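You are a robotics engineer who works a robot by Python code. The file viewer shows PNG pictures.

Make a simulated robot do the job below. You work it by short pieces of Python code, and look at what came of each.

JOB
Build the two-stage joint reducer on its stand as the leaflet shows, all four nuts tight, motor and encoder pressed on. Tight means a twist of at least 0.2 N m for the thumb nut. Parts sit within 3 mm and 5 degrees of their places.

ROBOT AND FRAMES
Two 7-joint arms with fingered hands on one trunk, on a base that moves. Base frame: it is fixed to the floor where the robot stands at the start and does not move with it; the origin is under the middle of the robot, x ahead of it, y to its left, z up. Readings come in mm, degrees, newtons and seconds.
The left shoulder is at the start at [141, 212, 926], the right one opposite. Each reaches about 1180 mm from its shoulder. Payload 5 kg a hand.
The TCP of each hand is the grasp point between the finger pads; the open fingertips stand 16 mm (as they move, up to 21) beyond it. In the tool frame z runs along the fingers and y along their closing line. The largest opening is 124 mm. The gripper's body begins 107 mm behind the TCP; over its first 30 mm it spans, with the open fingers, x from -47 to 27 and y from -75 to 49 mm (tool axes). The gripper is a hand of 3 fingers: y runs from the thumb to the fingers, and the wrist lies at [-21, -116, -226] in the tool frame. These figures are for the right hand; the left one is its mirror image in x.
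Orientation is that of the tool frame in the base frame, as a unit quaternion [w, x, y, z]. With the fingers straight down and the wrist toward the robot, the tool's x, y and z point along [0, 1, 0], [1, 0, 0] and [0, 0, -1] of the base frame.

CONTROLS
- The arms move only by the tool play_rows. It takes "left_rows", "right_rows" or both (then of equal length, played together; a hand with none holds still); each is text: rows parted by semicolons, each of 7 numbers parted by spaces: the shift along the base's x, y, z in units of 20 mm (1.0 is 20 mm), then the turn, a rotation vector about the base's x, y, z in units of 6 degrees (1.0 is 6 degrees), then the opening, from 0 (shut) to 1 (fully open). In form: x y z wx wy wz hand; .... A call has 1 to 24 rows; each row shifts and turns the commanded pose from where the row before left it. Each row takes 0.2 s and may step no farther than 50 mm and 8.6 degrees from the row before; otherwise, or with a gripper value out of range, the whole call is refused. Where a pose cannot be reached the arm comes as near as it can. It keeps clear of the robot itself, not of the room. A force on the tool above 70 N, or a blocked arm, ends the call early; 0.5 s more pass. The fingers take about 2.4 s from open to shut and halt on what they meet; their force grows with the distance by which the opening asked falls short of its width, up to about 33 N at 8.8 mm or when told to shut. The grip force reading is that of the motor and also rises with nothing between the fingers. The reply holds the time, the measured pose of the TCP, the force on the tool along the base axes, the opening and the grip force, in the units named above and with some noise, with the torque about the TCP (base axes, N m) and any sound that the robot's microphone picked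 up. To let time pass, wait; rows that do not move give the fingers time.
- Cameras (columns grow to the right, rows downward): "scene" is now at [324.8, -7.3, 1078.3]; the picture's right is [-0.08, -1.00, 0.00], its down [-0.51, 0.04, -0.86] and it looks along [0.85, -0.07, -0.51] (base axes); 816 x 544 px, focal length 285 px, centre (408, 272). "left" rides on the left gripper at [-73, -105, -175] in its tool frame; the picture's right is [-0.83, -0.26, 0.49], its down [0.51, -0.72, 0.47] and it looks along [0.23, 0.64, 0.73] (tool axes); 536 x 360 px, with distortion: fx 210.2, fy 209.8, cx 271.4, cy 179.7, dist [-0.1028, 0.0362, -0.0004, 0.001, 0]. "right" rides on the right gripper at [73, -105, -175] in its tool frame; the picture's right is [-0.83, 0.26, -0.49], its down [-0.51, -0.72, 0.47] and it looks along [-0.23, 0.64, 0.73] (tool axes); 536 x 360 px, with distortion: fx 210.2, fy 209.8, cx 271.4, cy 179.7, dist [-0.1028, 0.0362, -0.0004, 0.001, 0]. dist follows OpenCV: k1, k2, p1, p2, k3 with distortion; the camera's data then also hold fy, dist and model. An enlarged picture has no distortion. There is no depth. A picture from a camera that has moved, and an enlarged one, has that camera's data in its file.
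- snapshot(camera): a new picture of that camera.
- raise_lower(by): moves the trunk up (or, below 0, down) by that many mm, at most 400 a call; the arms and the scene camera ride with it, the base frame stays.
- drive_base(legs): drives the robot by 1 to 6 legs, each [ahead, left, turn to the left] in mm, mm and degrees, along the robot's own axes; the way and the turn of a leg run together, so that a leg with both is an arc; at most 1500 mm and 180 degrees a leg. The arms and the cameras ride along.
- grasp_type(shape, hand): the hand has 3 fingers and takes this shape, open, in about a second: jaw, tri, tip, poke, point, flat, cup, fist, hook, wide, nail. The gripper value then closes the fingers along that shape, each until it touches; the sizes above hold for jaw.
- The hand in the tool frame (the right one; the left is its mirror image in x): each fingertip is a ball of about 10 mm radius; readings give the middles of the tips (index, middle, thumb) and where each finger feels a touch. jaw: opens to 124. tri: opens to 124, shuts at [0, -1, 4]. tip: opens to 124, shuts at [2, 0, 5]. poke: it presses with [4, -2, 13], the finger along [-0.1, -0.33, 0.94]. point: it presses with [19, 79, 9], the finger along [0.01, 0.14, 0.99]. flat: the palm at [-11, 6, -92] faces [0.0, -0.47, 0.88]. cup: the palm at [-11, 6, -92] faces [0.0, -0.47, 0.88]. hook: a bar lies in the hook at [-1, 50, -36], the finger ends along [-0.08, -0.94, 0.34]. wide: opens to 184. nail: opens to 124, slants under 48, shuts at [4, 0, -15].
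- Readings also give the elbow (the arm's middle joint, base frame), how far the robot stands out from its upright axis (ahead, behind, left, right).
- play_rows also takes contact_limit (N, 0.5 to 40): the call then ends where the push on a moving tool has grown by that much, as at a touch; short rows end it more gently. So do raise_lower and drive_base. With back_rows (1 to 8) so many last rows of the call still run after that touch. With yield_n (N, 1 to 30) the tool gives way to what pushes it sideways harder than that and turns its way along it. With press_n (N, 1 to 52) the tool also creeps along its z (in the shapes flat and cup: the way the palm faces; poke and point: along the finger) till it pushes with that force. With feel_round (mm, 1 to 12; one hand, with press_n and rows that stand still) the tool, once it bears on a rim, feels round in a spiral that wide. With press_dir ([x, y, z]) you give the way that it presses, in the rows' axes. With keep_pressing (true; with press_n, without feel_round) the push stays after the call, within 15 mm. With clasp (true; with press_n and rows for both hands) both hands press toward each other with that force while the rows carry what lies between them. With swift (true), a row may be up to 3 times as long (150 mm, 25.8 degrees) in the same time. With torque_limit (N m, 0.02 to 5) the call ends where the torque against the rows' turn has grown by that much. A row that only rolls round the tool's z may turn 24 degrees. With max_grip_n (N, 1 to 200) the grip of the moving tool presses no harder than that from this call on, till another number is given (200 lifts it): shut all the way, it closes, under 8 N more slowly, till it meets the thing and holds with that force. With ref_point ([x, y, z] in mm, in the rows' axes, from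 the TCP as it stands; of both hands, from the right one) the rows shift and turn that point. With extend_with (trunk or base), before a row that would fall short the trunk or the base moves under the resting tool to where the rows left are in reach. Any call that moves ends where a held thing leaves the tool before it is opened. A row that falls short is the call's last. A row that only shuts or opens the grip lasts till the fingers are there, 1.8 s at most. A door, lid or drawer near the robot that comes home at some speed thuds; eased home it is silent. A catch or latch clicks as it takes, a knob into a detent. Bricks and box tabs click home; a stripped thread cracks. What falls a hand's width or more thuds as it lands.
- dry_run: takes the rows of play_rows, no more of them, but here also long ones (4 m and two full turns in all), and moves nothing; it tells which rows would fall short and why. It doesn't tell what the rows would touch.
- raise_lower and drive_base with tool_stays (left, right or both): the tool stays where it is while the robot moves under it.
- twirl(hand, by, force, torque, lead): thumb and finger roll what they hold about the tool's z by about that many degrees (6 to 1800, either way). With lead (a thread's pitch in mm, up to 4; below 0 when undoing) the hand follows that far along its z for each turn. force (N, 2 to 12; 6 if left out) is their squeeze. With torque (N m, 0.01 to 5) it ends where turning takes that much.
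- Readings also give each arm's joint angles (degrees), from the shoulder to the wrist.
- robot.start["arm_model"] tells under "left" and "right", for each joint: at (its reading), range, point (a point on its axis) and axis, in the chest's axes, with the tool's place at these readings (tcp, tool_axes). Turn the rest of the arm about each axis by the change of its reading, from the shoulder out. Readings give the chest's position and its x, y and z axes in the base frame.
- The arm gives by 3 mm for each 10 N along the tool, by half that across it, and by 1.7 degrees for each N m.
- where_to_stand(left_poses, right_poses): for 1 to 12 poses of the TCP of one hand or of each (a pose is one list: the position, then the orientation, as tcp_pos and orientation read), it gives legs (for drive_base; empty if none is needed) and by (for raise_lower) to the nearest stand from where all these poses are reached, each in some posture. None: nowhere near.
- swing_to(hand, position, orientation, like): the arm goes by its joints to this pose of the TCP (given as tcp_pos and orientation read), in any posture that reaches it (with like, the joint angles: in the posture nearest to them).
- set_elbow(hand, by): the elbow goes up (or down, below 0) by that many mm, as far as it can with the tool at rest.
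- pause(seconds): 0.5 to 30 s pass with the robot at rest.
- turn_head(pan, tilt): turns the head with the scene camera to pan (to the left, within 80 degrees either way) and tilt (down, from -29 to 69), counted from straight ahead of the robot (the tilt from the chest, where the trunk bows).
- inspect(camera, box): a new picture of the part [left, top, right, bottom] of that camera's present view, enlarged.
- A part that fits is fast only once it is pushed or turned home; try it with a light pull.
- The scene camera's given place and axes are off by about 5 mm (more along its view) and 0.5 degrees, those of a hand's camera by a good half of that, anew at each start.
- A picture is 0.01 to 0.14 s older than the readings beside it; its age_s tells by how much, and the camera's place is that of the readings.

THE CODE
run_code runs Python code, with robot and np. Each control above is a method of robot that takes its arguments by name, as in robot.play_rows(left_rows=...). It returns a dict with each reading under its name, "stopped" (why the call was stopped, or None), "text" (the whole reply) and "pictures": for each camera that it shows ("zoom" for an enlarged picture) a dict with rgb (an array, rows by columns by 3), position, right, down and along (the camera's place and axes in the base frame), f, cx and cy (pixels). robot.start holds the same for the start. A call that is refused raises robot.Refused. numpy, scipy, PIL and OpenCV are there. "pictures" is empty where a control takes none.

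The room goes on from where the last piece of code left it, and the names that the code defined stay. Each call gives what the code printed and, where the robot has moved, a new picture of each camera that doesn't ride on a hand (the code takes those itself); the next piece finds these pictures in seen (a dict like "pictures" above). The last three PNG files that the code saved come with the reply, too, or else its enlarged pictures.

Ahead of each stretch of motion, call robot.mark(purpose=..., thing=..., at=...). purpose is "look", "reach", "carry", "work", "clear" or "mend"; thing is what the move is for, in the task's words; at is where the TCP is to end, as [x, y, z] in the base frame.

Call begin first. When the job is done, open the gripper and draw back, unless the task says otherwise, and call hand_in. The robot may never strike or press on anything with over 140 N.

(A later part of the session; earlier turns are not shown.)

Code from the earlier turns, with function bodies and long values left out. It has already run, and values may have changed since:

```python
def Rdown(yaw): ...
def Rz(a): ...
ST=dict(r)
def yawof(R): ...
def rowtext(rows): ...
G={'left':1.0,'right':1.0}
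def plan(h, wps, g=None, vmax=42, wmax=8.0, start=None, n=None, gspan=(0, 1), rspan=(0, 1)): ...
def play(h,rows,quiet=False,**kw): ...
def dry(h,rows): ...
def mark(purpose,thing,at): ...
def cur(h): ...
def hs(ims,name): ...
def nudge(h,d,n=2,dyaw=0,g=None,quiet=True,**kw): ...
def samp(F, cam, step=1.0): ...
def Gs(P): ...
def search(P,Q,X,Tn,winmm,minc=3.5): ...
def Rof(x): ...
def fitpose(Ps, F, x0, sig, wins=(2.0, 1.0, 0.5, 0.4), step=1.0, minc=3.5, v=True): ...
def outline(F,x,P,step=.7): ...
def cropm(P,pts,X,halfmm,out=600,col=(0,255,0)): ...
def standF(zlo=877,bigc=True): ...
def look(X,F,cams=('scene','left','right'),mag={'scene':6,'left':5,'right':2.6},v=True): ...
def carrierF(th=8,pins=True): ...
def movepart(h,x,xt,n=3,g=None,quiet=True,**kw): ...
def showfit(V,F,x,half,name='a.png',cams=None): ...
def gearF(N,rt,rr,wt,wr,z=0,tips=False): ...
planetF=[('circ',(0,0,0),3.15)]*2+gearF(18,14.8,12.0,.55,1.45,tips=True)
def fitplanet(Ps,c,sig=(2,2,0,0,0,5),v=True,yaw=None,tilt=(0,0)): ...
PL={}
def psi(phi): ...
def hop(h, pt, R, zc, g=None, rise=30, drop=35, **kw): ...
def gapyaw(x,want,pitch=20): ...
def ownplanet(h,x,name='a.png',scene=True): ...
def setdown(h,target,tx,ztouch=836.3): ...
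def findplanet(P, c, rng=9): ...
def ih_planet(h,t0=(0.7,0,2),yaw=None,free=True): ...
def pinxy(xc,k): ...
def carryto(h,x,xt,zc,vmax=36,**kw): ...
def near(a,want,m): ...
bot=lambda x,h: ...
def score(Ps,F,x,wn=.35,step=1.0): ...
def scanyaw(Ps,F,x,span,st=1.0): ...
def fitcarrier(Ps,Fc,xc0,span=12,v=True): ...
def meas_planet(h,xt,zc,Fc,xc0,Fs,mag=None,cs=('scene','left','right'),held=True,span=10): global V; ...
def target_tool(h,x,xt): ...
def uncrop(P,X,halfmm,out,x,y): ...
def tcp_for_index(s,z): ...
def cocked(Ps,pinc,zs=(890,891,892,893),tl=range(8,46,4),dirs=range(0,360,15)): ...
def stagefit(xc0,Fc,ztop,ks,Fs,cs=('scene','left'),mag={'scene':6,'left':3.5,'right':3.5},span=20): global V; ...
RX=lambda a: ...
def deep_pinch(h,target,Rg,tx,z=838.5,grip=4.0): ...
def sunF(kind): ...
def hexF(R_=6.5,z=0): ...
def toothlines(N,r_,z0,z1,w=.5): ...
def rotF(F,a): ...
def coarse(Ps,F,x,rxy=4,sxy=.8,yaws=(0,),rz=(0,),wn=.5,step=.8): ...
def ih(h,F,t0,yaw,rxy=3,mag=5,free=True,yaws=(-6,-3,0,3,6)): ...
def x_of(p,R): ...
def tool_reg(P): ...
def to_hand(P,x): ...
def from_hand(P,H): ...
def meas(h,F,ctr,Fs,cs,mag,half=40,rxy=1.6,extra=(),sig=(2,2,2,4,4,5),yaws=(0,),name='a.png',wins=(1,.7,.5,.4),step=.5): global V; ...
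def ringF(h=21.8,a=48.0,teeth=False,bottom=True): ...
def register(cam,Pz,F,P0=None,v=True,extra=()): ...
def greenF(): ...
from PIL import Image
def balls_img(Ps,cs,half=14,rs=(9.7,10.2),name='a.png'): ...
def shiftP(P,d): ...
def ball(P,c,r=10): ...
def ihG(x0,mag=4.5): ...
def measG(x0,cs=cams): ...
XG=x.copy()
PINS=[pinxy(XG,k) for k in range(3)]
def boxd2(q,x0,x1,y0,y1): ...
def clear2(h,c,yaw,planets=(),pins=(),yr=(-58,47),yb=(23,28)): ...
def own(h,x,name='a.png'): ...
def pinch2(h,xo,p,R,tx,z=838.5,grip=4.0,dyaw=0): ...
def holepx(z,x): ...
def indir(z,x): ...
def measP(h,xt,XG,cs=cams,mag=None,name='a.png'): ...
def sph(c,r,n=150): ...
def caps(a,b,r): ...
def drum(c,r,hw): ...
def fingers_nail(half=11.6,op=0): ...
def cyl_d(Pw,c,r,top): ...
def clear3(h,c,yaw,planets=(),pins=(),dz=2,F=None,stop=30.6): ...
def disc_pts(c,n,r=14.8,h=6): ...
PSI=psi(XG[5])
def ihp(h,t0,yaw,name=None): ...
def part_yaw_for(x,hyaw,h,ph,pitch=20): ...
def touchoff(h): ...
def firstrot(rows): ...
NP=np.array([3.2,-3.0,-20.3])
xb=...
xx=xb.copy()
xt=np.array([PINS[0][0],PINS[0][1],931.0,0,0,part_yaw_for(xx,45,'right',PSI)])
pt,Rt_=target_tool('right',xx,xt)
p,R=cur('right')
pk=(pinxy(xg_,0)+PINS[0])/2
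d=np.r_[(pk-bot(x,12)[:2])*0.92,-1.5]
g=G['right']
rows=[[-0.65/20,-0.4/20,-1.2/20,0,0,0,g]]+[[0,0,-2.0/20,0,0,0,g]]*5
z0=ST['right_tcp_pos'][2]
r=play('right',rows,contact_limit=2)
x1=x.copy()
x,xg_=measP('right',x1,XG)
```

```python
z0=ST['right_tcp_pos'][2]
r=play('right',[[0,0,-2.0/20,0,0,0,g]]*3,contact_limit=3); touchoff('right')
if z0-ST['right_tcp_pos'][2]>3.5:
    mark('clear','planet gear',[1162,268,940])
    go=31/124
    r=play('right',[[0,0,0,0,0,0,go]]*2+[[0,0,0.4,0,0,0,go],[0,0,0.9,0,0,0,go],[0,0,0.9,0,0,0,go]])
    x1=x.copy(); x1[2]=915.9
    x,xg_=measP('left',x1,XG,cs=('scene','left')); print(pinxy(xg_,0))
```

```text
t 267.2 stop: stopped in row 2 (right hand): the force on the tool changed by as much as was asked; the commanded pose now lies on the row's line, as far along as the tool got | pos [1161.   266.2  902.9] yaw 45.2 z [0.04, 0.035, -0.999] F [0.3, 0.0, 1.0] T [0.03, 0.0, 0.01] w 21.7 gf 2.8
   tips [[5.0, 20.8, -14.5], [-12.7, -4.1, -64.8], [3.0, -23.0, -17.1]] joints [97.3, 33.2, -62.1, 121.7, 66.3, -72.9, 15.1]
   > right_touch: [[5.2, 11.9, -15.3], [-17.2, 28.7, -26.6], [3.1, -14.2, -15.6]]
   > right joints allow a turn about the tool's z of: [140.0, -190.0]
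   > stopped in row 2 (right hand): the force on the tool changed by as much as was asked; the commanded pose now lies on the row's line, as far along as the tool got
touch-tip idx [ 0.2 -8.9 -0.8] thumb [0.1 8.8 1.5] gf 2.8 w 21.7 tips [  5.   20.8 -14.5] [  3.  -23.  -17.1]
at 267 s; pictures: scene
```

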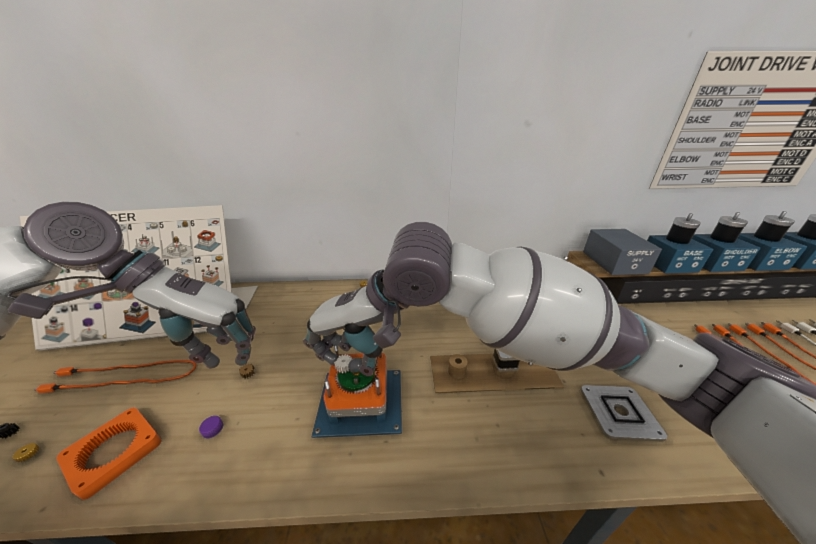

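```python
mark('clear','planet gear',[1162,268,945])
go=31/124
r=play('right',[[0,0,0,0,0,0,go]]*2+[[0,0,0.4,0,0,0,go],[0,0,0.8,0,0,0,go],[0,0,0.8,0,0,0,go]])
x1=x.copy(); x1[2]=915.9
x,xg_=measP('left',x1,XG,cs=('scene','left')); print(pinxy(xg_,0))
```

```text
t 269.5 stop: None | pos [1161.3  267.4  942.2] yaw 44.9 z [0.041, 0.035, -0.999] F [0.0, -0.7, 0.0] T [-0.04, -0.02, 0.0] w 29.8 gf 0.0
   tips [[4.3, 26.0, -14.2], [-13.1, -5.9, -57.0], [3.5, -25.8, -17.8]] joints [100.2, 32.4, -60.1, 121.6, 69.5, -75.6, 16.1]
   > right joints allow a turn about the tool's z of: [140.0, -190.0]
  reg scene [ 0.88  0.18 -0.64 -0.01  0.   -0.07] screws [0.08, 0.06, 0.06] edges [(256, 271)]
  reg left [ 0.55 -0.2   3.34  0.07 -0.06 -0.11] screws [0.13, 0.26, 0.21] edges [(130, 234)]
  fit [1159.14  269.49  916.25   -0.33   -0.24   -4.87] [('scene', 283, 292), ('left', 201, 293)]
carrier [1143.33  253.49  903.83   -0.05    0.18   45.61] planet [1159.14  269.49  916.25   -0.33   -0.24   -4.87] bottom [1159.19  269.43  904.25]
[1159.04  269.54]
at 269 s; pictures: scene, a.png
```

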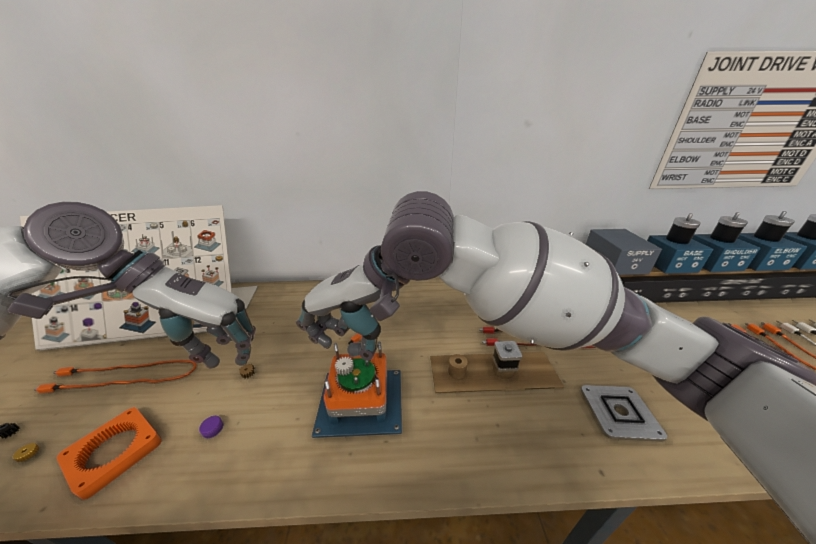

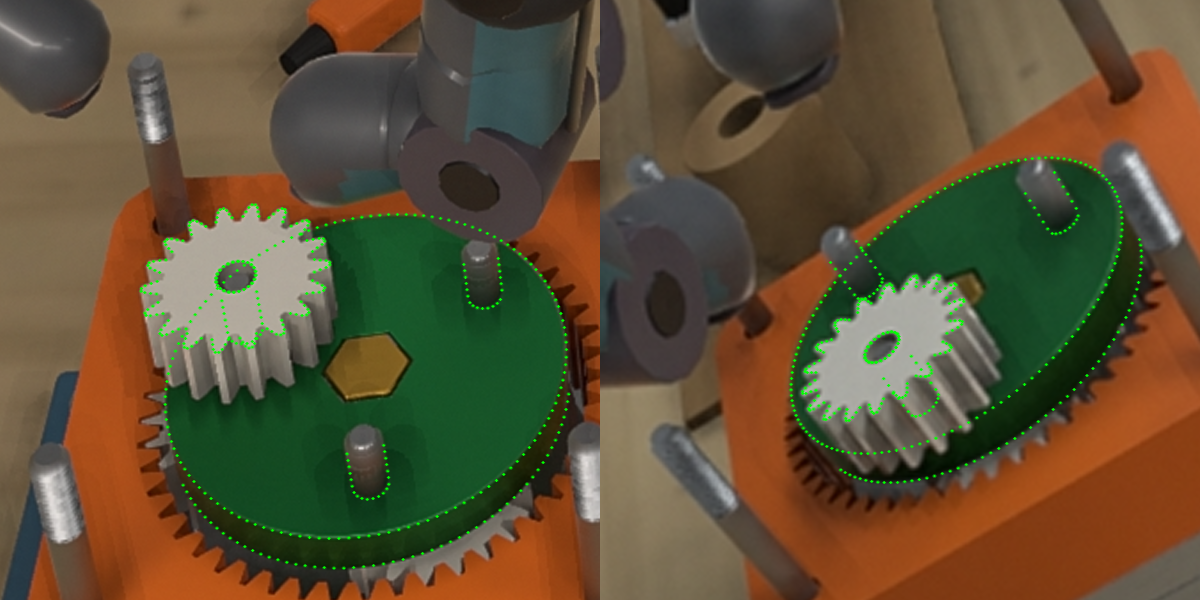

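```python
S2={0:x.copy()}
def midf(h=22):
    g_=np.meshgrid(np.linspace(-28,-5,10),np.linspace(-2,50,20),[h,h+8]); return np.c_[g_[0].ravel(),g_[1].ravel(),g_[2].ravel()]
FN=np.vstack([fingers_nail(),fingers_nail(op=4),midf()])
for k,j in ((1,2),(2,1)):
    print('pin',k,'(studs, others) with only planet 0 | with both')
    for y in range(-60,121,5):
        a=clear3('right',PINS[k],y,planets=[PINS[0]],pins=[PINS[j]],dz=4,F=FN); b=clear3('right',PINS[k],y,planets=[PINS[0],PINS[j]],dz=4,F=FN)
        if a[0]>=0: print('  ',y,a,b[1])
print(PL['p4'],PL['p5'])
```

```text
pin 1 (studs, others) with only planet 0 | with both
   -60 (8, 2) -3
   -55 (8, 1) -3
   -50 (8, 0) -4
   -45 (9, 0) -4
   -40 (9, 1) -4
   -35 (10, 2) -3
   -30 (11, 3) -3
   -25 (11, 4) -2
   -20 (12, 2) 0
   -15 (14, 0) 0
   -10 (17, -1) -1
   -5 (14, -2) -2
   0 (13, -3) -3
   5 (11, -3) -3
   10 (8, -4) -4
   15 (5, -4) -4
   20 (2, -4) -4
   65 (2, 10) 10
pin 2 (studs, others) with only planet 0 | with both
   15 (0, 12) 12
   20 (2, 10) 10
   25 (3, 9) 9
   30 (1, 6) 6
   35 (2, 4) 4
   40 (0, 2) 2
   45 (0, 0) 0
   50 (2, -1) -1
   55 (2, -2) -2
   60 (5, -3) -3
   65 (5, -3) -3
   70 (2, -4) -4
   75 (2, -4) -4
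   80 (6, -4) -4
   85 (4, -3) -3
   90 (1, -3) -3
[1216.58 -246.22  835.1     0.      0.      7.51] [1303.71 -310.28  835.06    0.      0.      7.82]
at 269 s; pictures: none, as the robot has not moved
```

```python
xp=PL['p4'].copy(); xp[2]=835.1
yw=near(-25-(PSI-xp[5]),-12,20); print(yw)
Rg=Rdown(yw)@RX(-2.8); tg=xp[:3]-Rg@NP
p,R=cur('right')
mark('reach','planet gear',list(tg))
rows=plan('right',[(np.array([1185,170,945.]),None),(np.array([1215,-190,885.]),None),(tg+np.array([0,0,15.]),Rg)],g=33/124,vmax=44,rspan=(0.1,0.85),start=(p,R))
rows[:,6]=np.where(np.arange(len(rows))<2,G['right'],35/124)
print(len(rows),dry('right',rows))
# the carry afterwards
Rf=Rdown(-25)@RX(-2.8); pf=np.r_[PINS[1],920.]-Rf@NP
r2=plan('right',[(tg+np.array([0,0,60.]),None),(np.array([1170,100,938.]),None),(pf+np.array([0,0,38.]),None),(pf,Rf)],start=(tg+np.array([0,0,15.]),Rg),vmax=300)
try: print(robot.dry_run(right_rows=rowtext(np.vstack([[np.r_[np.array(rows)[:,:3].sum(0),0,0,(yw-yawof(R))/6,0.2]],r2])))['text'])
except Exception as e: print(e)
```

```text
-12.536283379532101
18 True
every row is in reach
right fingertips at the last pose, as now bent (base frame): [[1147.0, 246.0, 916.0], [1111.0, 244.0, 958.0], [1100.0, 267.0, 916.0]]
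at 269 s; pictures: scene
```

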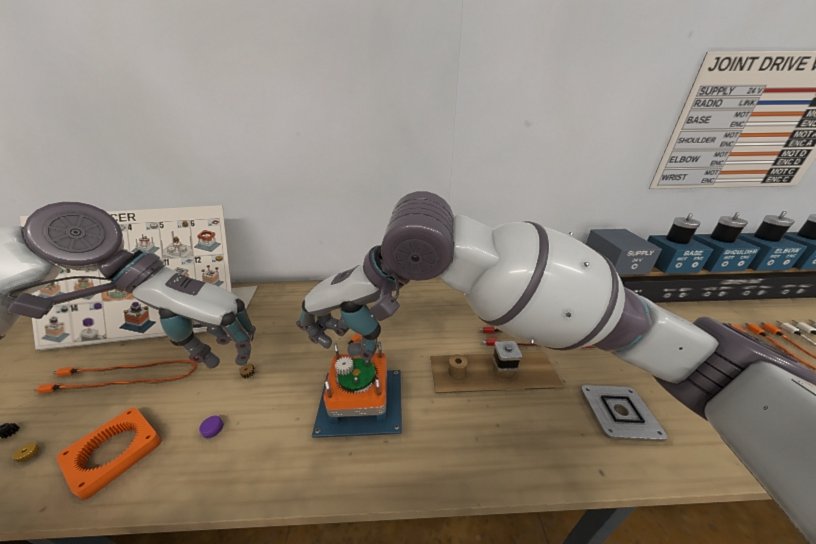

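```python
r=play('right',rows)
xo,p,R=own('right',xp)
g=G['right']
d=xo[:3]-R@NP-p; print(d); d[2]+=2.0
if np.abs(d[:2]).max()<5:
    r=play('right',[[*(d*f/20),0,0,0,g] for f in (0.35,0.4,0.25)])
    xo,p,R=own('right',xo)
```

```text
t 273.4 stop: None | pos [1219.2 -251.3  829. ] yaw -12.5 z [0.05, -0.008, -0.999] F [-1.1, -0.6, 0.8] T [0.01, -0.01, 0.01] w 33.6 gf 0.1
   tips [[3.6, 27.0, -14.6], [-13.1, -5.9, -57.0], [2.6, -28.3, -17.0]] joints [87.8, 59.9, -51.6, 96.4, 57.7, -61.1, 25.0]
   > right joints allow a turn about the tool's z of: [150.0, -180.0]
planet [1217.7  -246.57  835.1     0.      0.      7.6 ] in tool [ 2.31 -3.73 -4.76] yaw rel 19.964475752186246
[ -0.12  -0.85 -15.56]
t 274.2 stop: None | pos [1218.2 -252.1  816.8] yaw -12.5 z [0.05, -0.008, -0.999] F [0.1, 0.1, -0.4] T [0.04, 0.02, -0.02] w 33.6 gf 0.0
   tips [[3.6, 27.0, -14.6], [-13.1, -5.9, -57.0], [2.6, -28.3, -17.0]] joints [87.6, 60.1, -52.9, 96.0, 57.4, -59.5, 25.4]
   > right joints allow a turn about the tool's z of: [150.0, -180.0]
planet [1215.26 -244.33  835.1     0.      0.      7.72] in tool [  4.49  -3.85 -18.38] yaw rel 0.020408995880231373
at 274 s; pictures: scene, a.png
```

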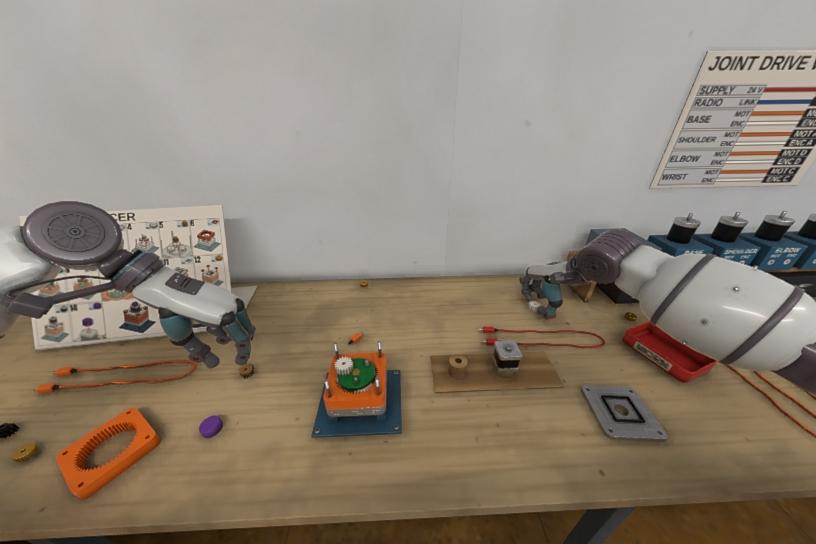

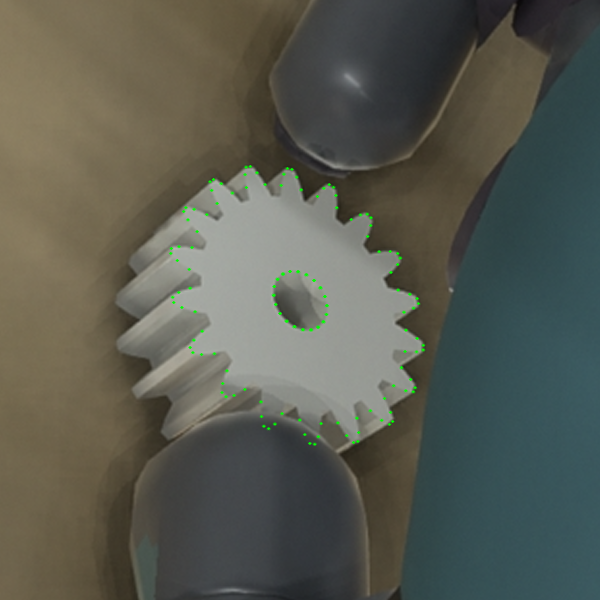

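```python
def nail_close(h,xo,p,R,NP,g2):
    g=G[h]; d=xo[:3]-R@NP-p
    play(h,[[d[0]/20*0.85,d[1]/20*0.85,-0.05,0,0,0,g]],quiet=True)
    play(h,[[0,0,-0.05,0,0,0,g],[0,0,0,0,0,0,g],[0,0,0,0,0,0,g]],press_n=4,quiet=True); touchoff(h)
    r=play(h,[[0,0,0,0,0,0,g2]]*3,press_n=4,max_grip_n=12,quiet=True); touchoff(h)
    return r
r=nail_close('right',xo,p,R,NP,21/124)
xa,za=ihp('right',(3.3,-2.6,-20.6),xo[5])
mark('carry','planet gear',[PINS[1][0],PINS[1][1],899])
g=G['right']
r=play('right',[[0,0,0.15,0,0,0,g],[0,0,0.35,0,0,0,g],[0,0,0.4,0,0,0,g]],max_grip_n=200); touchoff('right')
xb,zb=ihp('right',(3.3,-2.6,-20.6),xo[5])
hs([cropm(za,outline(planetF,xa,za,1),xa[:3],28,600),cropm(zb,outline(planetF,xb,zb,1),xb[:3],28,600)],'a.png')
```

```text
touch-tip idx None thumb [ 0.7  1.2 10.8] gf 0.1 w 34.3 tips [  3.6  27.  -14.6] [  2.6 -28.3 -17. ]
touch-tip idx [ 0.5 -6.7 -0.4] thumb [-0.2  5.4  4.2] gf 12.0 w 23.6 tips [  4.7  19.1 -15.4] [  3.6 -22.5 -19. ]
  fit [1214.88 -245.74  833.16    0.05    0.02    8.27] [('right', 214, 229)]
in tool [  2.92  -2.53 -20.49] yaw rel 0.7
t 277.8 stop: None | pos [1218.6 -250.9  832. ] yaw -12.4 z [0.052, -0.01, -0.999] F [-0.8, 0.3, -0.5] T [0.0, 0.0, -0.01] w 21.3 gf 1.7
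   tips [[4.7, 20.1, -14.7], [-11.9, -4.1, -66.1], [2.8, -22.8, -16.4]] joints [88.3, 60.1, -52.2, 96.4, 57.9, -60.8, 25.2]
   > right_touch: [[4.0, 12.4, -14.1], -, [2.6, -13.9, -16.2]]
   > right joints allow a turn about the tool's z of: [150.0, -180.0]
touch-tip idx [-0.7 -7.7  0.6] thumb [-0.2  8.9  0.2] gf 1.7 w 21.3 tips [  4.7  20.1 -14.7] [  2.8 -22.8 -16.4]
  fit [1217.19 -245.51  850.47   -0.22   -1.16    9.05] [('right', 232, 240)]
in tool [  3.02  -2.98 -20.33] yaw rel 1.3
at 278 s; pictures: scene, a.png
```

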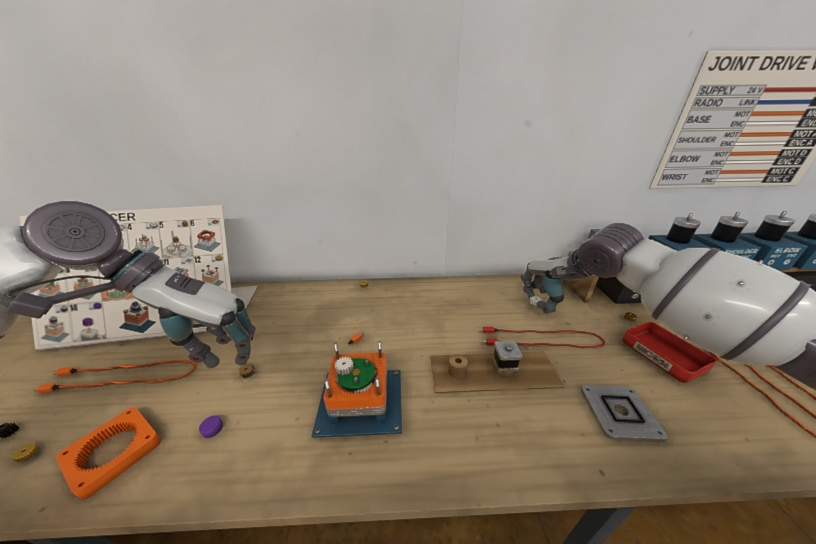

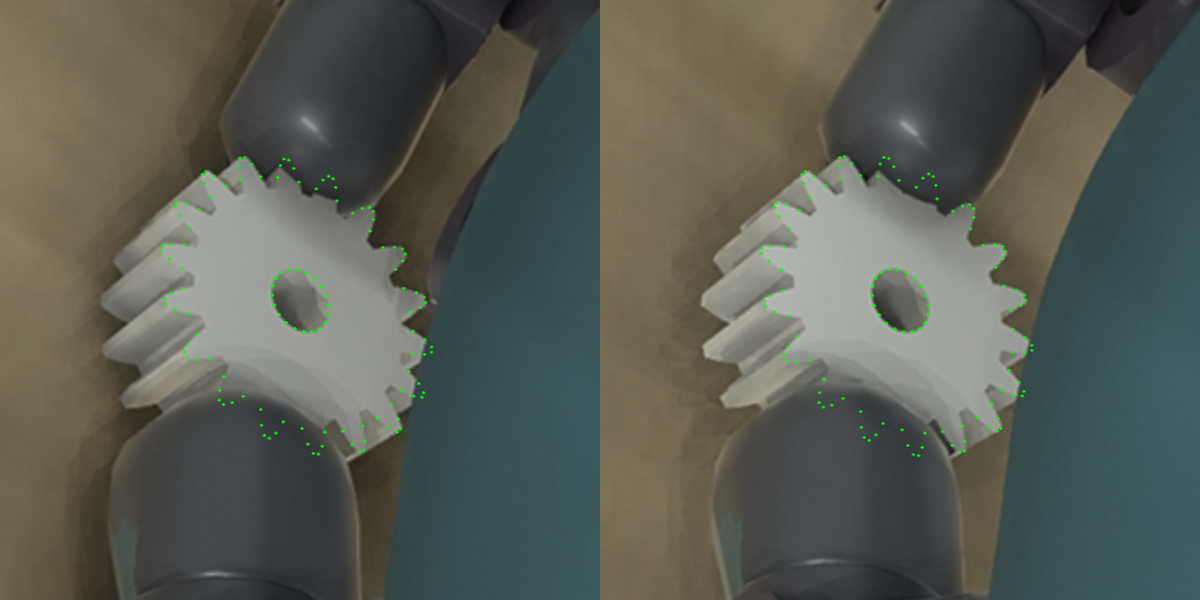

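```python
xx=xb.copy(); xx[3:5]*=0.7
xt=np.array([PINS[1][0],PINS[1][1],931.0,0,0,part_yaw_for(xx,-25,'right',PSI)])
pt,Rt_=target_tool('right',xx,xt); p,R=cur('right')
rows=plan('right',[(np.array([1216,-205,856.]),None),(np.array([1200,-60,902.]),None),(np.array([1160,130,938.]),None),(np.r_[pt[:2]+np.array([6,-25]),938],None),(np.r_[pt[:2],930],None),(pt,Rt_)],vmax=30,rspan=(0.05,0.8),start=(p,R)); print(len(rows),pt,yawof(Rt_))
assert abs(yawof(Rt_)+25)<5 and dry('right',rows[:24])
r=play('right',rows); touchoff('right')
if r['stopped'] is None:
    x,xg_=measP('right',xt,XG,cs=('left','right'))
    print(pinxy(xg_,1),PINS[1])
```

```text
25 [1123.5   254.81  910.8 ] -26.283146525297422
t 283.9 stop: None | pos [1120.3  252.6  912.7] yaw -26.4 z [0.03, -0.014, -0.999] F [-0.2, -0.2, -0.6] T [0.02, 0.0, -0.03] w 21.3 gf 0.4
   tips [[4.7, 20.1, -14.7], [-12.4, -4.1, -59.7], [2.2, -24.2, -16.1]] joints [125.8, 26.2, -92.2, 131.7, 54.2, -101.6, 108.7]
   > right_touch: [[3.9, 11.7, -14.5], -, [3.7, -14.3, -15.8]]
   > right joints allow a turn about the tool's z of: [60.0, -270.0]
touch-tip idx [-0.8 -8.4  0.2] thumb [1.5 9.9 0.3] gf 0.4 w 21.3 tips [  4.7  20.1 -14.7] [  2.2 -24.2 -16.1]
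  reg left [ 1.09 -0.51  2.83  0.03 -0.07 -0.21] screws [0.09, 0.09, 0.02] edges [(101, 200)]
  reg right [ 0.38 -1.18  1.74 -0.02  0.   -0.08] screws [0.02, 0.07, 0.04] edges [(124, 173)]
  fit [1121.04  257.35  931.88   -0.24    0.02   -5.33] [('left', 209, 270), ('right', 232, 252)]
carrier [1143.27  253.52  903.77   -0.05    0.18   45.74] planet [1121.04  257.35  931.88   -0.24    0.02   -5.33] bottom [1121.04  257.3   919.88]
[1121.51  259.05] [1121.46  259.18]
at 284 s; pictures: scene, a.png
```

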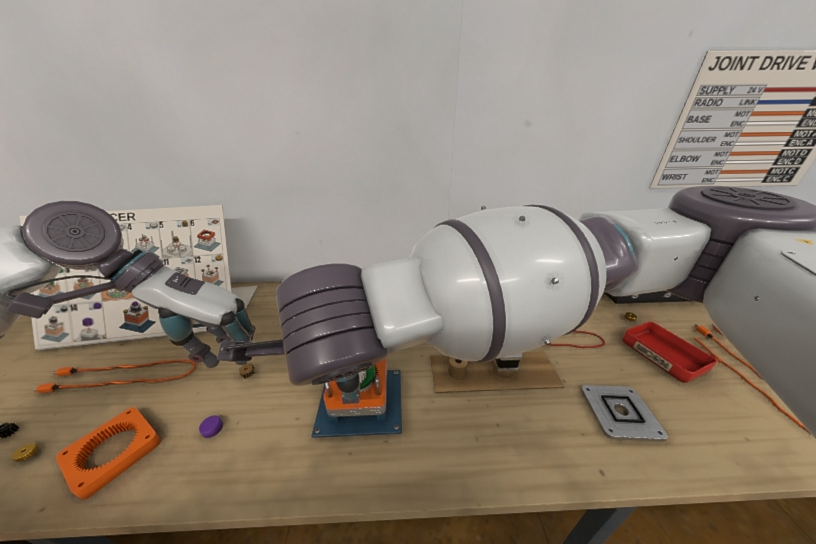

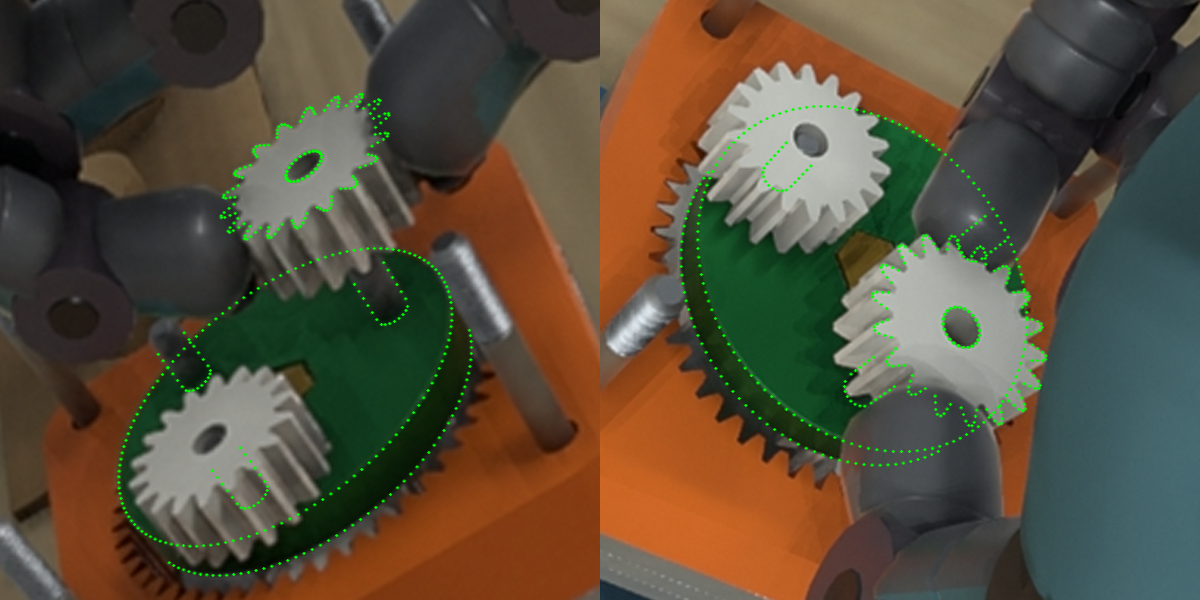

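```python
pk=(pinxy(xg_,1)+PINS[1])/2
d=np.r_[(pk-bot(x,12)[:2])*1.0,-3.2]
r=nudge('right',d,n=2,dyaw=xt[5]-x[5]); touchoff('right')
x1=x.copy(); x1[:3]+=d; x1[5]=xt[5]
x,xg_=measP('right',x1,XG,cs=('left','right')); print(pinxy(xg_,1),pk)
```

```text
touch-tip idx [-1.1 -8.5  0.9] thumb [ 0.5  9.7 -0.3] gf 0.5 w 21.3 tips [  4.7  20.1 -14.7] [  2.2 -24.2 -16.1]
  reg left [ 0.76 -0.48  3.07  0.06 -0.03 -0.1 ] screws [0.07, 0.25, 0.24] edges [(117, 185)]
  reg right [ 0.82 -0.64  0.43  0.04  0.01 -0.02] screws [0.06, 0.02, 0.03] edges [(115, 142)]
  fit [1122.03  259.47  927.95   -0.19    0.06   -5.28] [('left', 174, 267), ('right', 224, 250)]
carrier [1143.36  253.65  903.88   -0.05    0.18   44.6 ] planet [1122.03  259.47  927.95   -0.19    0.06   -5.28] bottom [1122.02  259.43  915.95]
[1121.71  259.61] [1121.48  259.12]
at 285 s; pictures: scene, a.png
```

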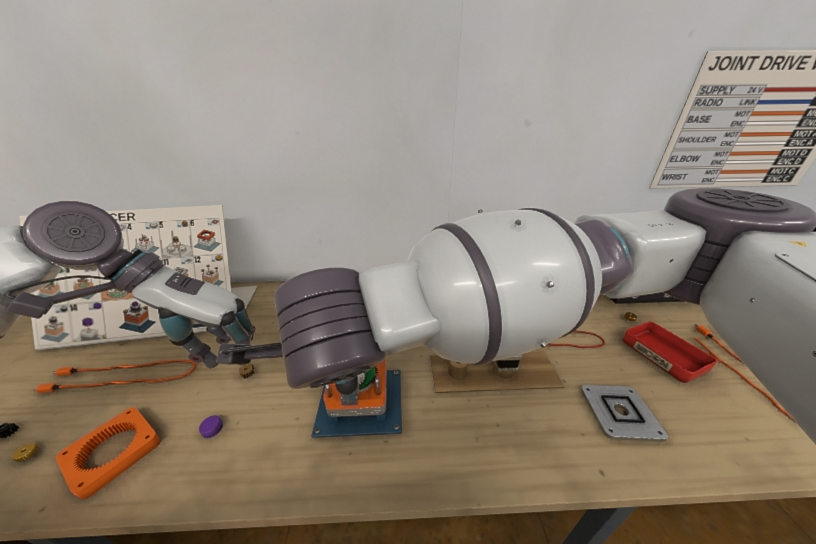

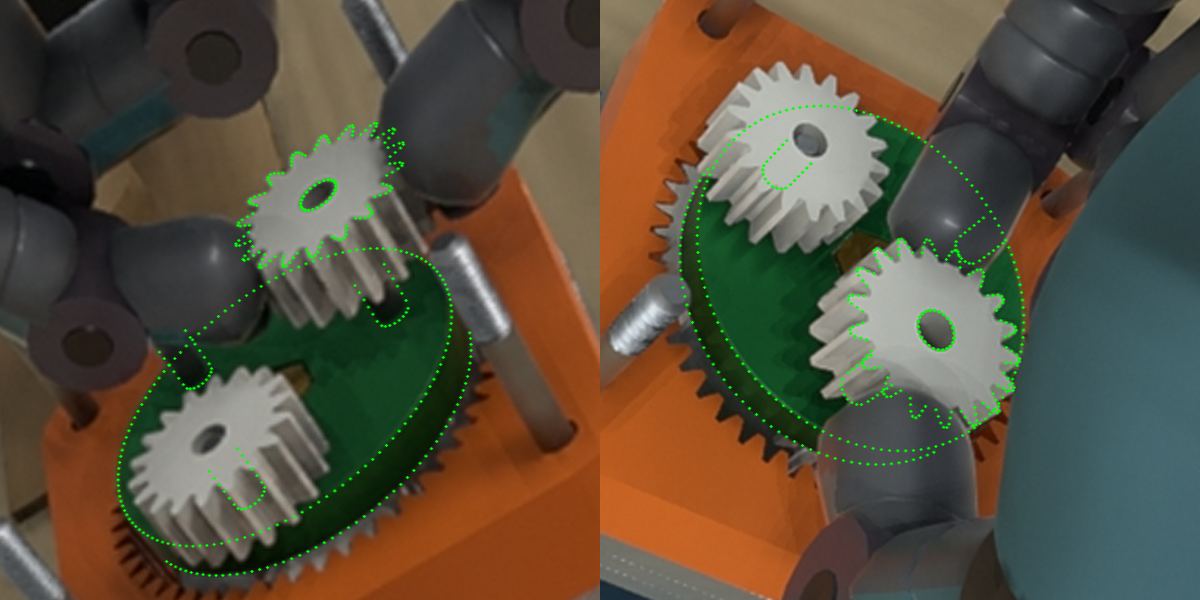

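```python
g=G['right']
rows=[[-0.4/20,-0.2/20,-1.0/20,0,0,0,g]]+[[0,0,-2.0/20,0,0,0,g]]*4
z0=ST['right_tcp_pos'][2]
r=play('right',rows,contact_limit=2.5); touchoff('right')
x1=x.copy(); x1[:2]=pk; x1[2]-=9 if r['stopped'] is None else z0-ST['right_tcp_pos'][2]
x,xg_=measP('right',x1,XG,cs=('left','right')); print(pinxy(xg_,1),pk)
```

```text
t 286.1 stop: None | pos [1121.3  253.4  899.7] yaw -26.2 z [0.028, -0.015, -0.999] F [0.6, 0.3, -0.6] T [0.01, 0.02, 0.02] w 21.3 gf 0.5
   tips [[4.7, 20.1, -14.7], [-12.4, -4.1, -59.7], [2.2, -24.2, -16.1]] joints [124.7, 25.9, -93.1, 131.5, 52.6, -101.4, 109.1]
   > right_touch: [[3.9, 12.0, -13.9], -, [3.0, -14.4, -16.1]]
   > right joints allow a turn about the tool's z of: [60.0, -270.0]
touch-tip idx [-0.8 -8.1  0.8] thumb [0.8 9.8 0. ] gf 0.5 w 21.3 tips [  4.7  20.1 -14.7] [  2.2 -24.2 -16.1]
  reg left [ 0.67 -0.55  2.99  0.05 -0.04 -0.11] screws [0.04, 0.25, 0.19] edges [(126, 200)]
  reg right [-0.69 -1.19  2.35  0.01  0.02 -0.07] screws [0.05, 0.04, 0.06] edges [(110, 129)]
  fit [1121.93  259.24  919.39   -0.23   -0.08   -5.19] [('left', 187, 266), ('right', 230, 249)]
carrier [1143.29  253.67  903.84   -0.05    0.18   45.01] planet [1121.93  259.24  919.39   -0.23   -0.08   -5.19] bottom [1121.95  259.19  907.39]
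[1121.61  259.48] [1121.48  259.12]
at 286 s; pictures: scene, a.png
```

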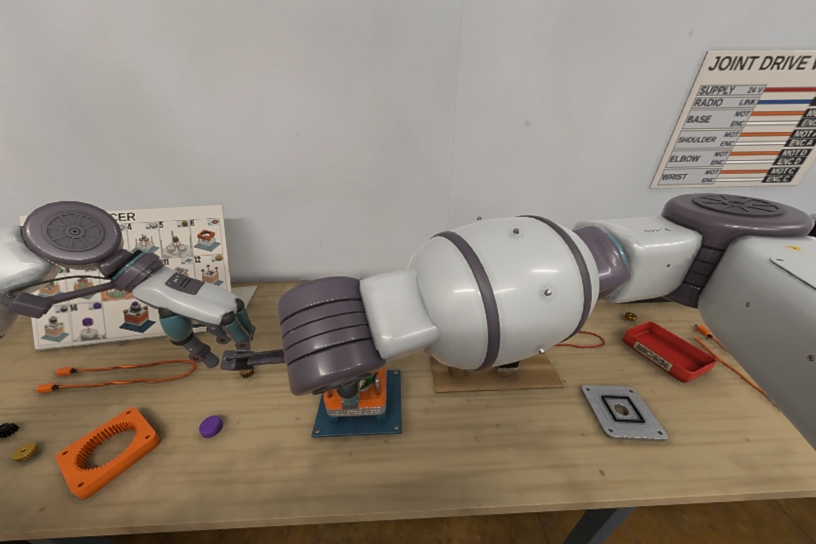

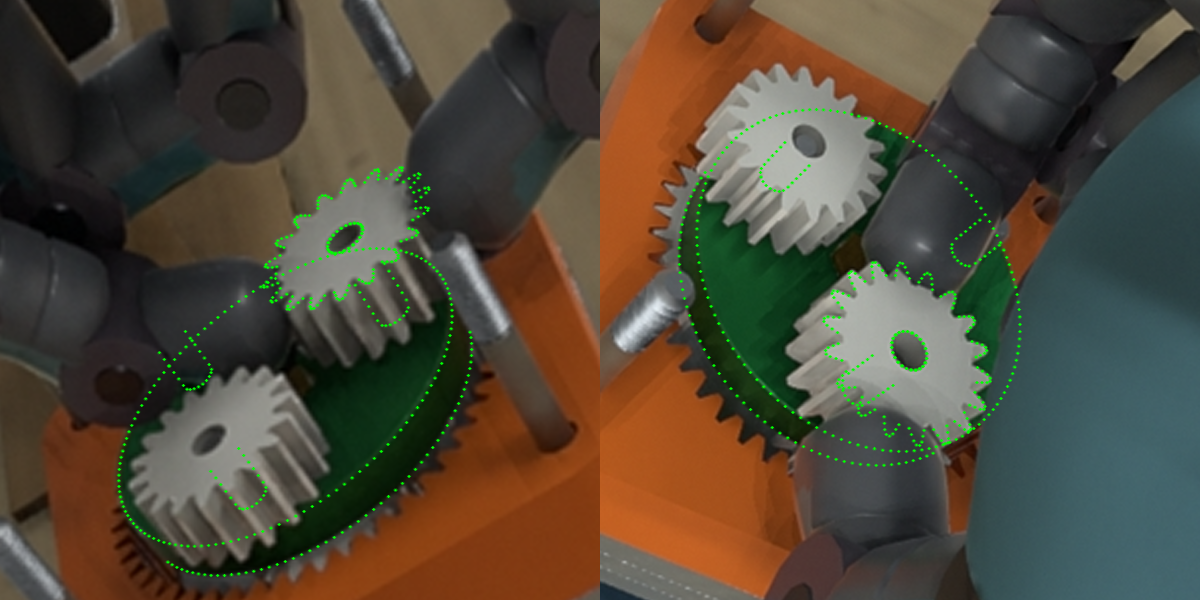

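```python
mark('clear','planet gear',[1122,254,942])
go=30/124
r=play('right',[[0,0,0,0,0,0,go]]*2+[[0,0,0.4,0,0,0,go],[0,0,0.8,0,0,0,go],[0,0,0.9,0,0,0,go]],quiet=True)
x1=x.copy(); x1[2]=916.2
x,xg_=measP('left',x1,XG,cs=('left','right'),name='b.png'); S2[1]=x.copy()
assert abs(x[2]-916.2)<0.8
xp=PL['p5'].copy(); xp[2]=835.1
yw=near(24-(PSI-xp[5]),17,20); print(yw)
Rg=Rdown(yw)@RX(-2.5); tg=xp[:3]-Rg@NP
p,R=cur('right')
mark('reach','planet gear',list(tg))
rows=plan('right',[(np.array([1160,150,946.]),None),(np.array([1280,-250,885.]),None),(tg+np.array([0,0,15.]),Rg)],g=35/124,vmax=44,rspan=(0.1,0.85),start=(p,R))
rows[:,6]=np.where(np.arange(len(rows))<2,G['right'],35/124)
assert dry('right',rows)
r=play('right',rows)
xo,p,R=own('right',xp)
g=G['right']
d=xo[:3]-R@NP-p; print(d); d[2]+=2.0
if np.abs(d[:2]).max()<5:
    r=play('right',[[*(d*f/20),0,0,0,g] for f in (0.35,0.4,0.25)])
    xo,p,R=own('right',xo)
```

```text
reg left [ 0.23  0.05  3.19  0.06 -0.04 -0.14] screws [0.1, 0.18, 0.22] edges [(137, 246)]
  reg right [ 0.67 -1.5   1.46  0.05  0.01 -0.05] screws [0.07, 0.02, 0.03] edges [(158, 209)]
  fit [1121.73  259.53  916.4    -0.41   -0.24   -5.39] [('left', 230, 294), ('right', 235, 242)]
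carrier [1143.37  253.65  903.88   -0.05    0.18   45.45] planet [1121.73  259.53  916.4    -0.41   -0.24   -5.39] bottom [1121.79  259.44  904.4 ]
16.76735389609501
t 293.0 stop: None | pos [1307.  -315.5  831. ] yaw 16.8 z [0.044, 0.012, -0.999] F [0.5, 0.7, -0.2] T [0.0, 0.0, -0.01] w 34.5 gf 0.1
   tips [[4.5, 27.9, -14.3], [-11.8, -3.7, -57.1], [3.3, -28.4, -16.0]] joints [115.7, 50.7, -86.7, 61.7, 107.8, -50.4, -34.1]
   > right joints allow a turn about the tool's z of: [170.0, -40.0]
planet [1304.62 -310.54  835.1     0.      0.      7.78] in tool [ 4.23 -1.83 -3.91] yaw rel 10.952942412730003
[  1.53   1.49 -16.32]
t 294.0 stop: None | pos [1308.4 -315.6  816.6] yaw 16.8 z [0.041, 0.012, -0.999] F [0.5, 0.3, -0.4] T [-0.04, -0.01, 0.03] w 34.5 gf 0.0
   tips [[4.5, 27.9, -14.3], [-11.8, -3.7, -57.1], [3.3, -28.4, -16.0]] joints [114.5, 50.3, -86.3, 61.2, 107.7, -49.6, -34.6]
   > right joints allow a turn about the tool's z of: [170.0, -40.0]
planet [1303.49 -310.93  835.1     0.      0.      7.88] in tool [  3.63  -3.57 -18.59] yaw rel 10.99894764706611
at 294 s; pictures: scene, b.png, a.png
```

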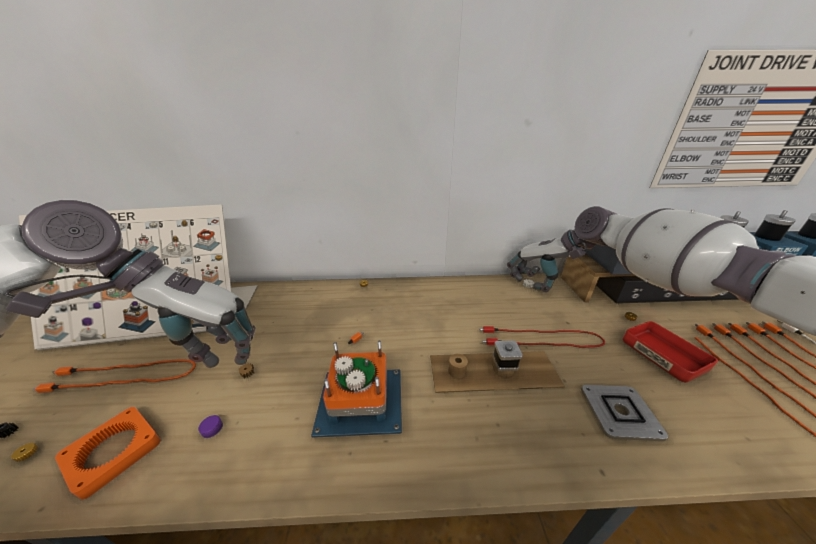

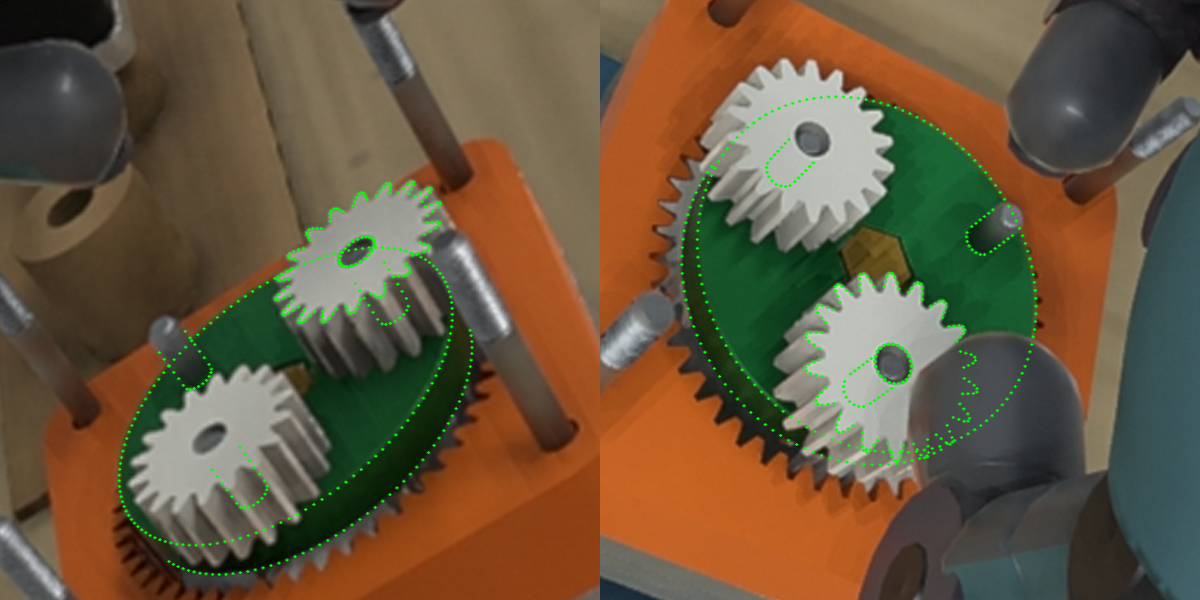

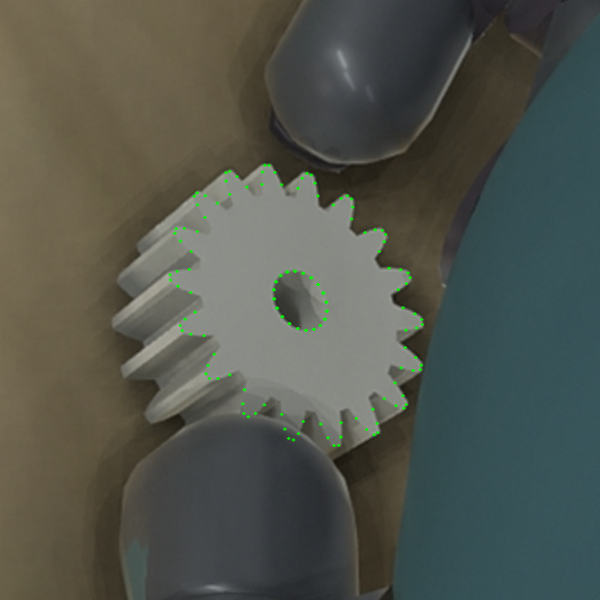

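```python
r=nail_close('right',xo,p,R,NP,20.5/124)
mark('carry','planet gear',[PINS[2][0],PINS[2][1],899])
g=G['right']
r=play('right',[[0,0,0.15,0,0,0,g],[0,0,0.35,0,0,0,g],[0,0,0.4,0,0,0,g]],max_grip_n=200); touchoff('right')
xb,zb=ihp('right',(3.3,-2.6,-20.6),xo[5])
Image.fromarray(cropm(zb,outline(planetF,xb,zb,1),xb[:3],28,600)).save('a.png')
```

```text
touch-tip idx [ 4.7 -6.8 10.5] thumb [-0.8 -2.1 10.8] gf 0.0 w 35.4 tips [  4.2  28.5 -14.7] [  3.5 -27.4 -16.6]
touch-tip idx [ 0.6 -7.6 -0.3] thumb [0.6 4.4 4.5] gf 12.8 w 23.6 tips [  4.8  19.1 -14.4] [  3.  -23.2 -16.9]
t 297.4 stop: None | pos [1306.3 -314.4  829.6] yaw 16.8 z [0.043, 0.011, -0.999] F [0.1, 1.0, 0.6] T [-0.01, 0.02, -0.03] w 21.7 gf 2.8
   tips [[5.1, 19.9, -14.1], [-11.3, -4.4, -67.1], [3.0, -23.2, -16.9]] joints [115.2, 50.6, -85.7, 61.9, 106.9, -50.7, -33.7]
   > right_touch: [[5.1, 11.8, -16.3], -, [3.2, -14.8, -15.7]]
   > right joints allow a turn about the tool's z of: [170.0, -40.0]
touch-tip idx [ 0.  -8.1 -2.2] thumb [0.2 8.4 1.2] gf 2.8 w 21.7 tips [  5.1  19.9 -14.1] [  3.  -23.2 -16.9]
  fit [1303.9  -309.11  850.97   -0.63    0.77   10.3 ] [('right', 229, 237)]
in tool [  3.97  -2.29 -20.35] yaw rel 13.5
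at 297 s; pictures: scene, a.png
```

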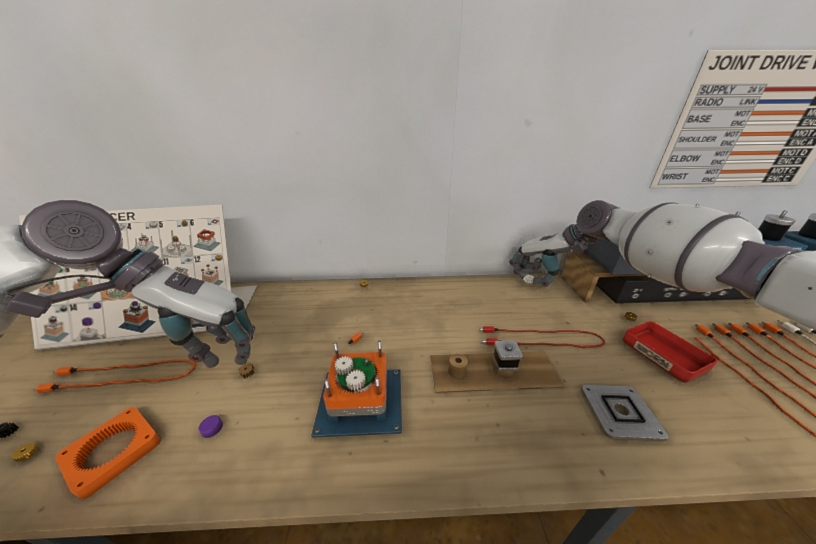

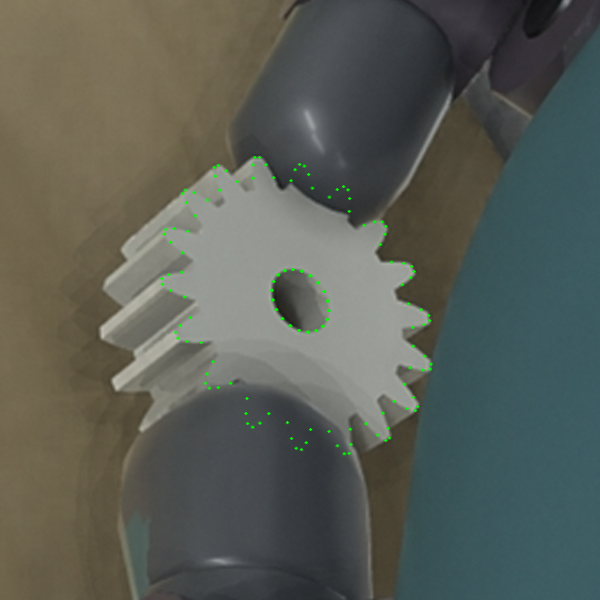

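```python
xx=xb.copy(); xx[3:5]*=0.7
xt=np.array([PINS[2][0],PINS[2][1],951.0,0,0,part_yaw_for(xx,23,'right',PSI)+0.7])
pt,Rt_=target_tool('right',xx,xt); p,R=cur('right')
rows=plan('right',[(np.array([1297,-270,855.]),None),(np.array([1240,-80,900.]),None),(np.array([1185,120,937.]),None),(np.r_[pt[:2]+np.array([6,-22]),937],None),(pt,Rt_)],vmax=31,rspan=(0.05,0.8),start=(p,R)); print(len(rows),pt,yawof(Rt_))
assert abs(yawof(Rt_)-23)<5 and dry('right',rows[:24])
r=play('right',rows); touchoff('right')
if r['stopped'] is None:
    x,xg_=measP('right',xt,XG,mag={'scene':6,'left':3.0,'right':2.6})
    print(pinxy(xg_,2),PINS[2])
```

```text
26 [1153.81  229.56  930.8 ] 22.224240747638962
t 303.5 stop: None | pos [1154.2  226.7  929.4] yaw 22.3 z [0.049, 0.023, -0.999] F [0.2, 0.1, 0.0] T [0.02, 0.0, 0.0] w 20.3 gf 0.6
   tips [[5.1, 19.9, -14.1], [-11.5, -4.3, -58.8], [2.9, -24.3, -15.6]] joints [127.6, 41.3, -91.7, 127.9, 62.0, -61.6, 52.7]
   > right_touch: [[4.0, 12.9, -13.4], -, [2.2, -14.1, -16.4]]
   > right joints allow a turn about the tool's z of: [120.0, -220.0]
touch-tip idx [-1.1 -7.   0.7] thumb [-0.7 10.2 -0.8] gf 0.6 w 20.3 tips [  5.1  19.9 -14.1] [  2.9 -24.3 -15.6]
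  reg scene [ 0.84 -0.23 -0.78  0.01 -0.   -0.07] screws [0.1, 0.07, 0.06] edges [(206, 226)]
  reg left [ 0.44 -0.45  3.18  0.06 -0.06 -0.07] screws [0.12, 0.3, 0.25] edges [(126, 243)]
  reg right [ 0.2  -0.18  2.19  0.09  0.05 -0.14] screws [0.1, 0.06] edges [(167, 220)]
  fit [1151.75  230.13  949.81    0.17   -2.     17.13] [('scene', 233, 244), ('left', 130, 262), ('right', 186, 248)]
carrier [1143.34  253.48  903.78   -0.05    0.18   45.7 ] planet [1151.75  230.13  949.81    0.17   -2.     17.13] bottom [1152.17  230.17  937.82]
[1149.41  231.87] [1149.16  231.9 ]
at 304 s; pictures: scene, a.png
```

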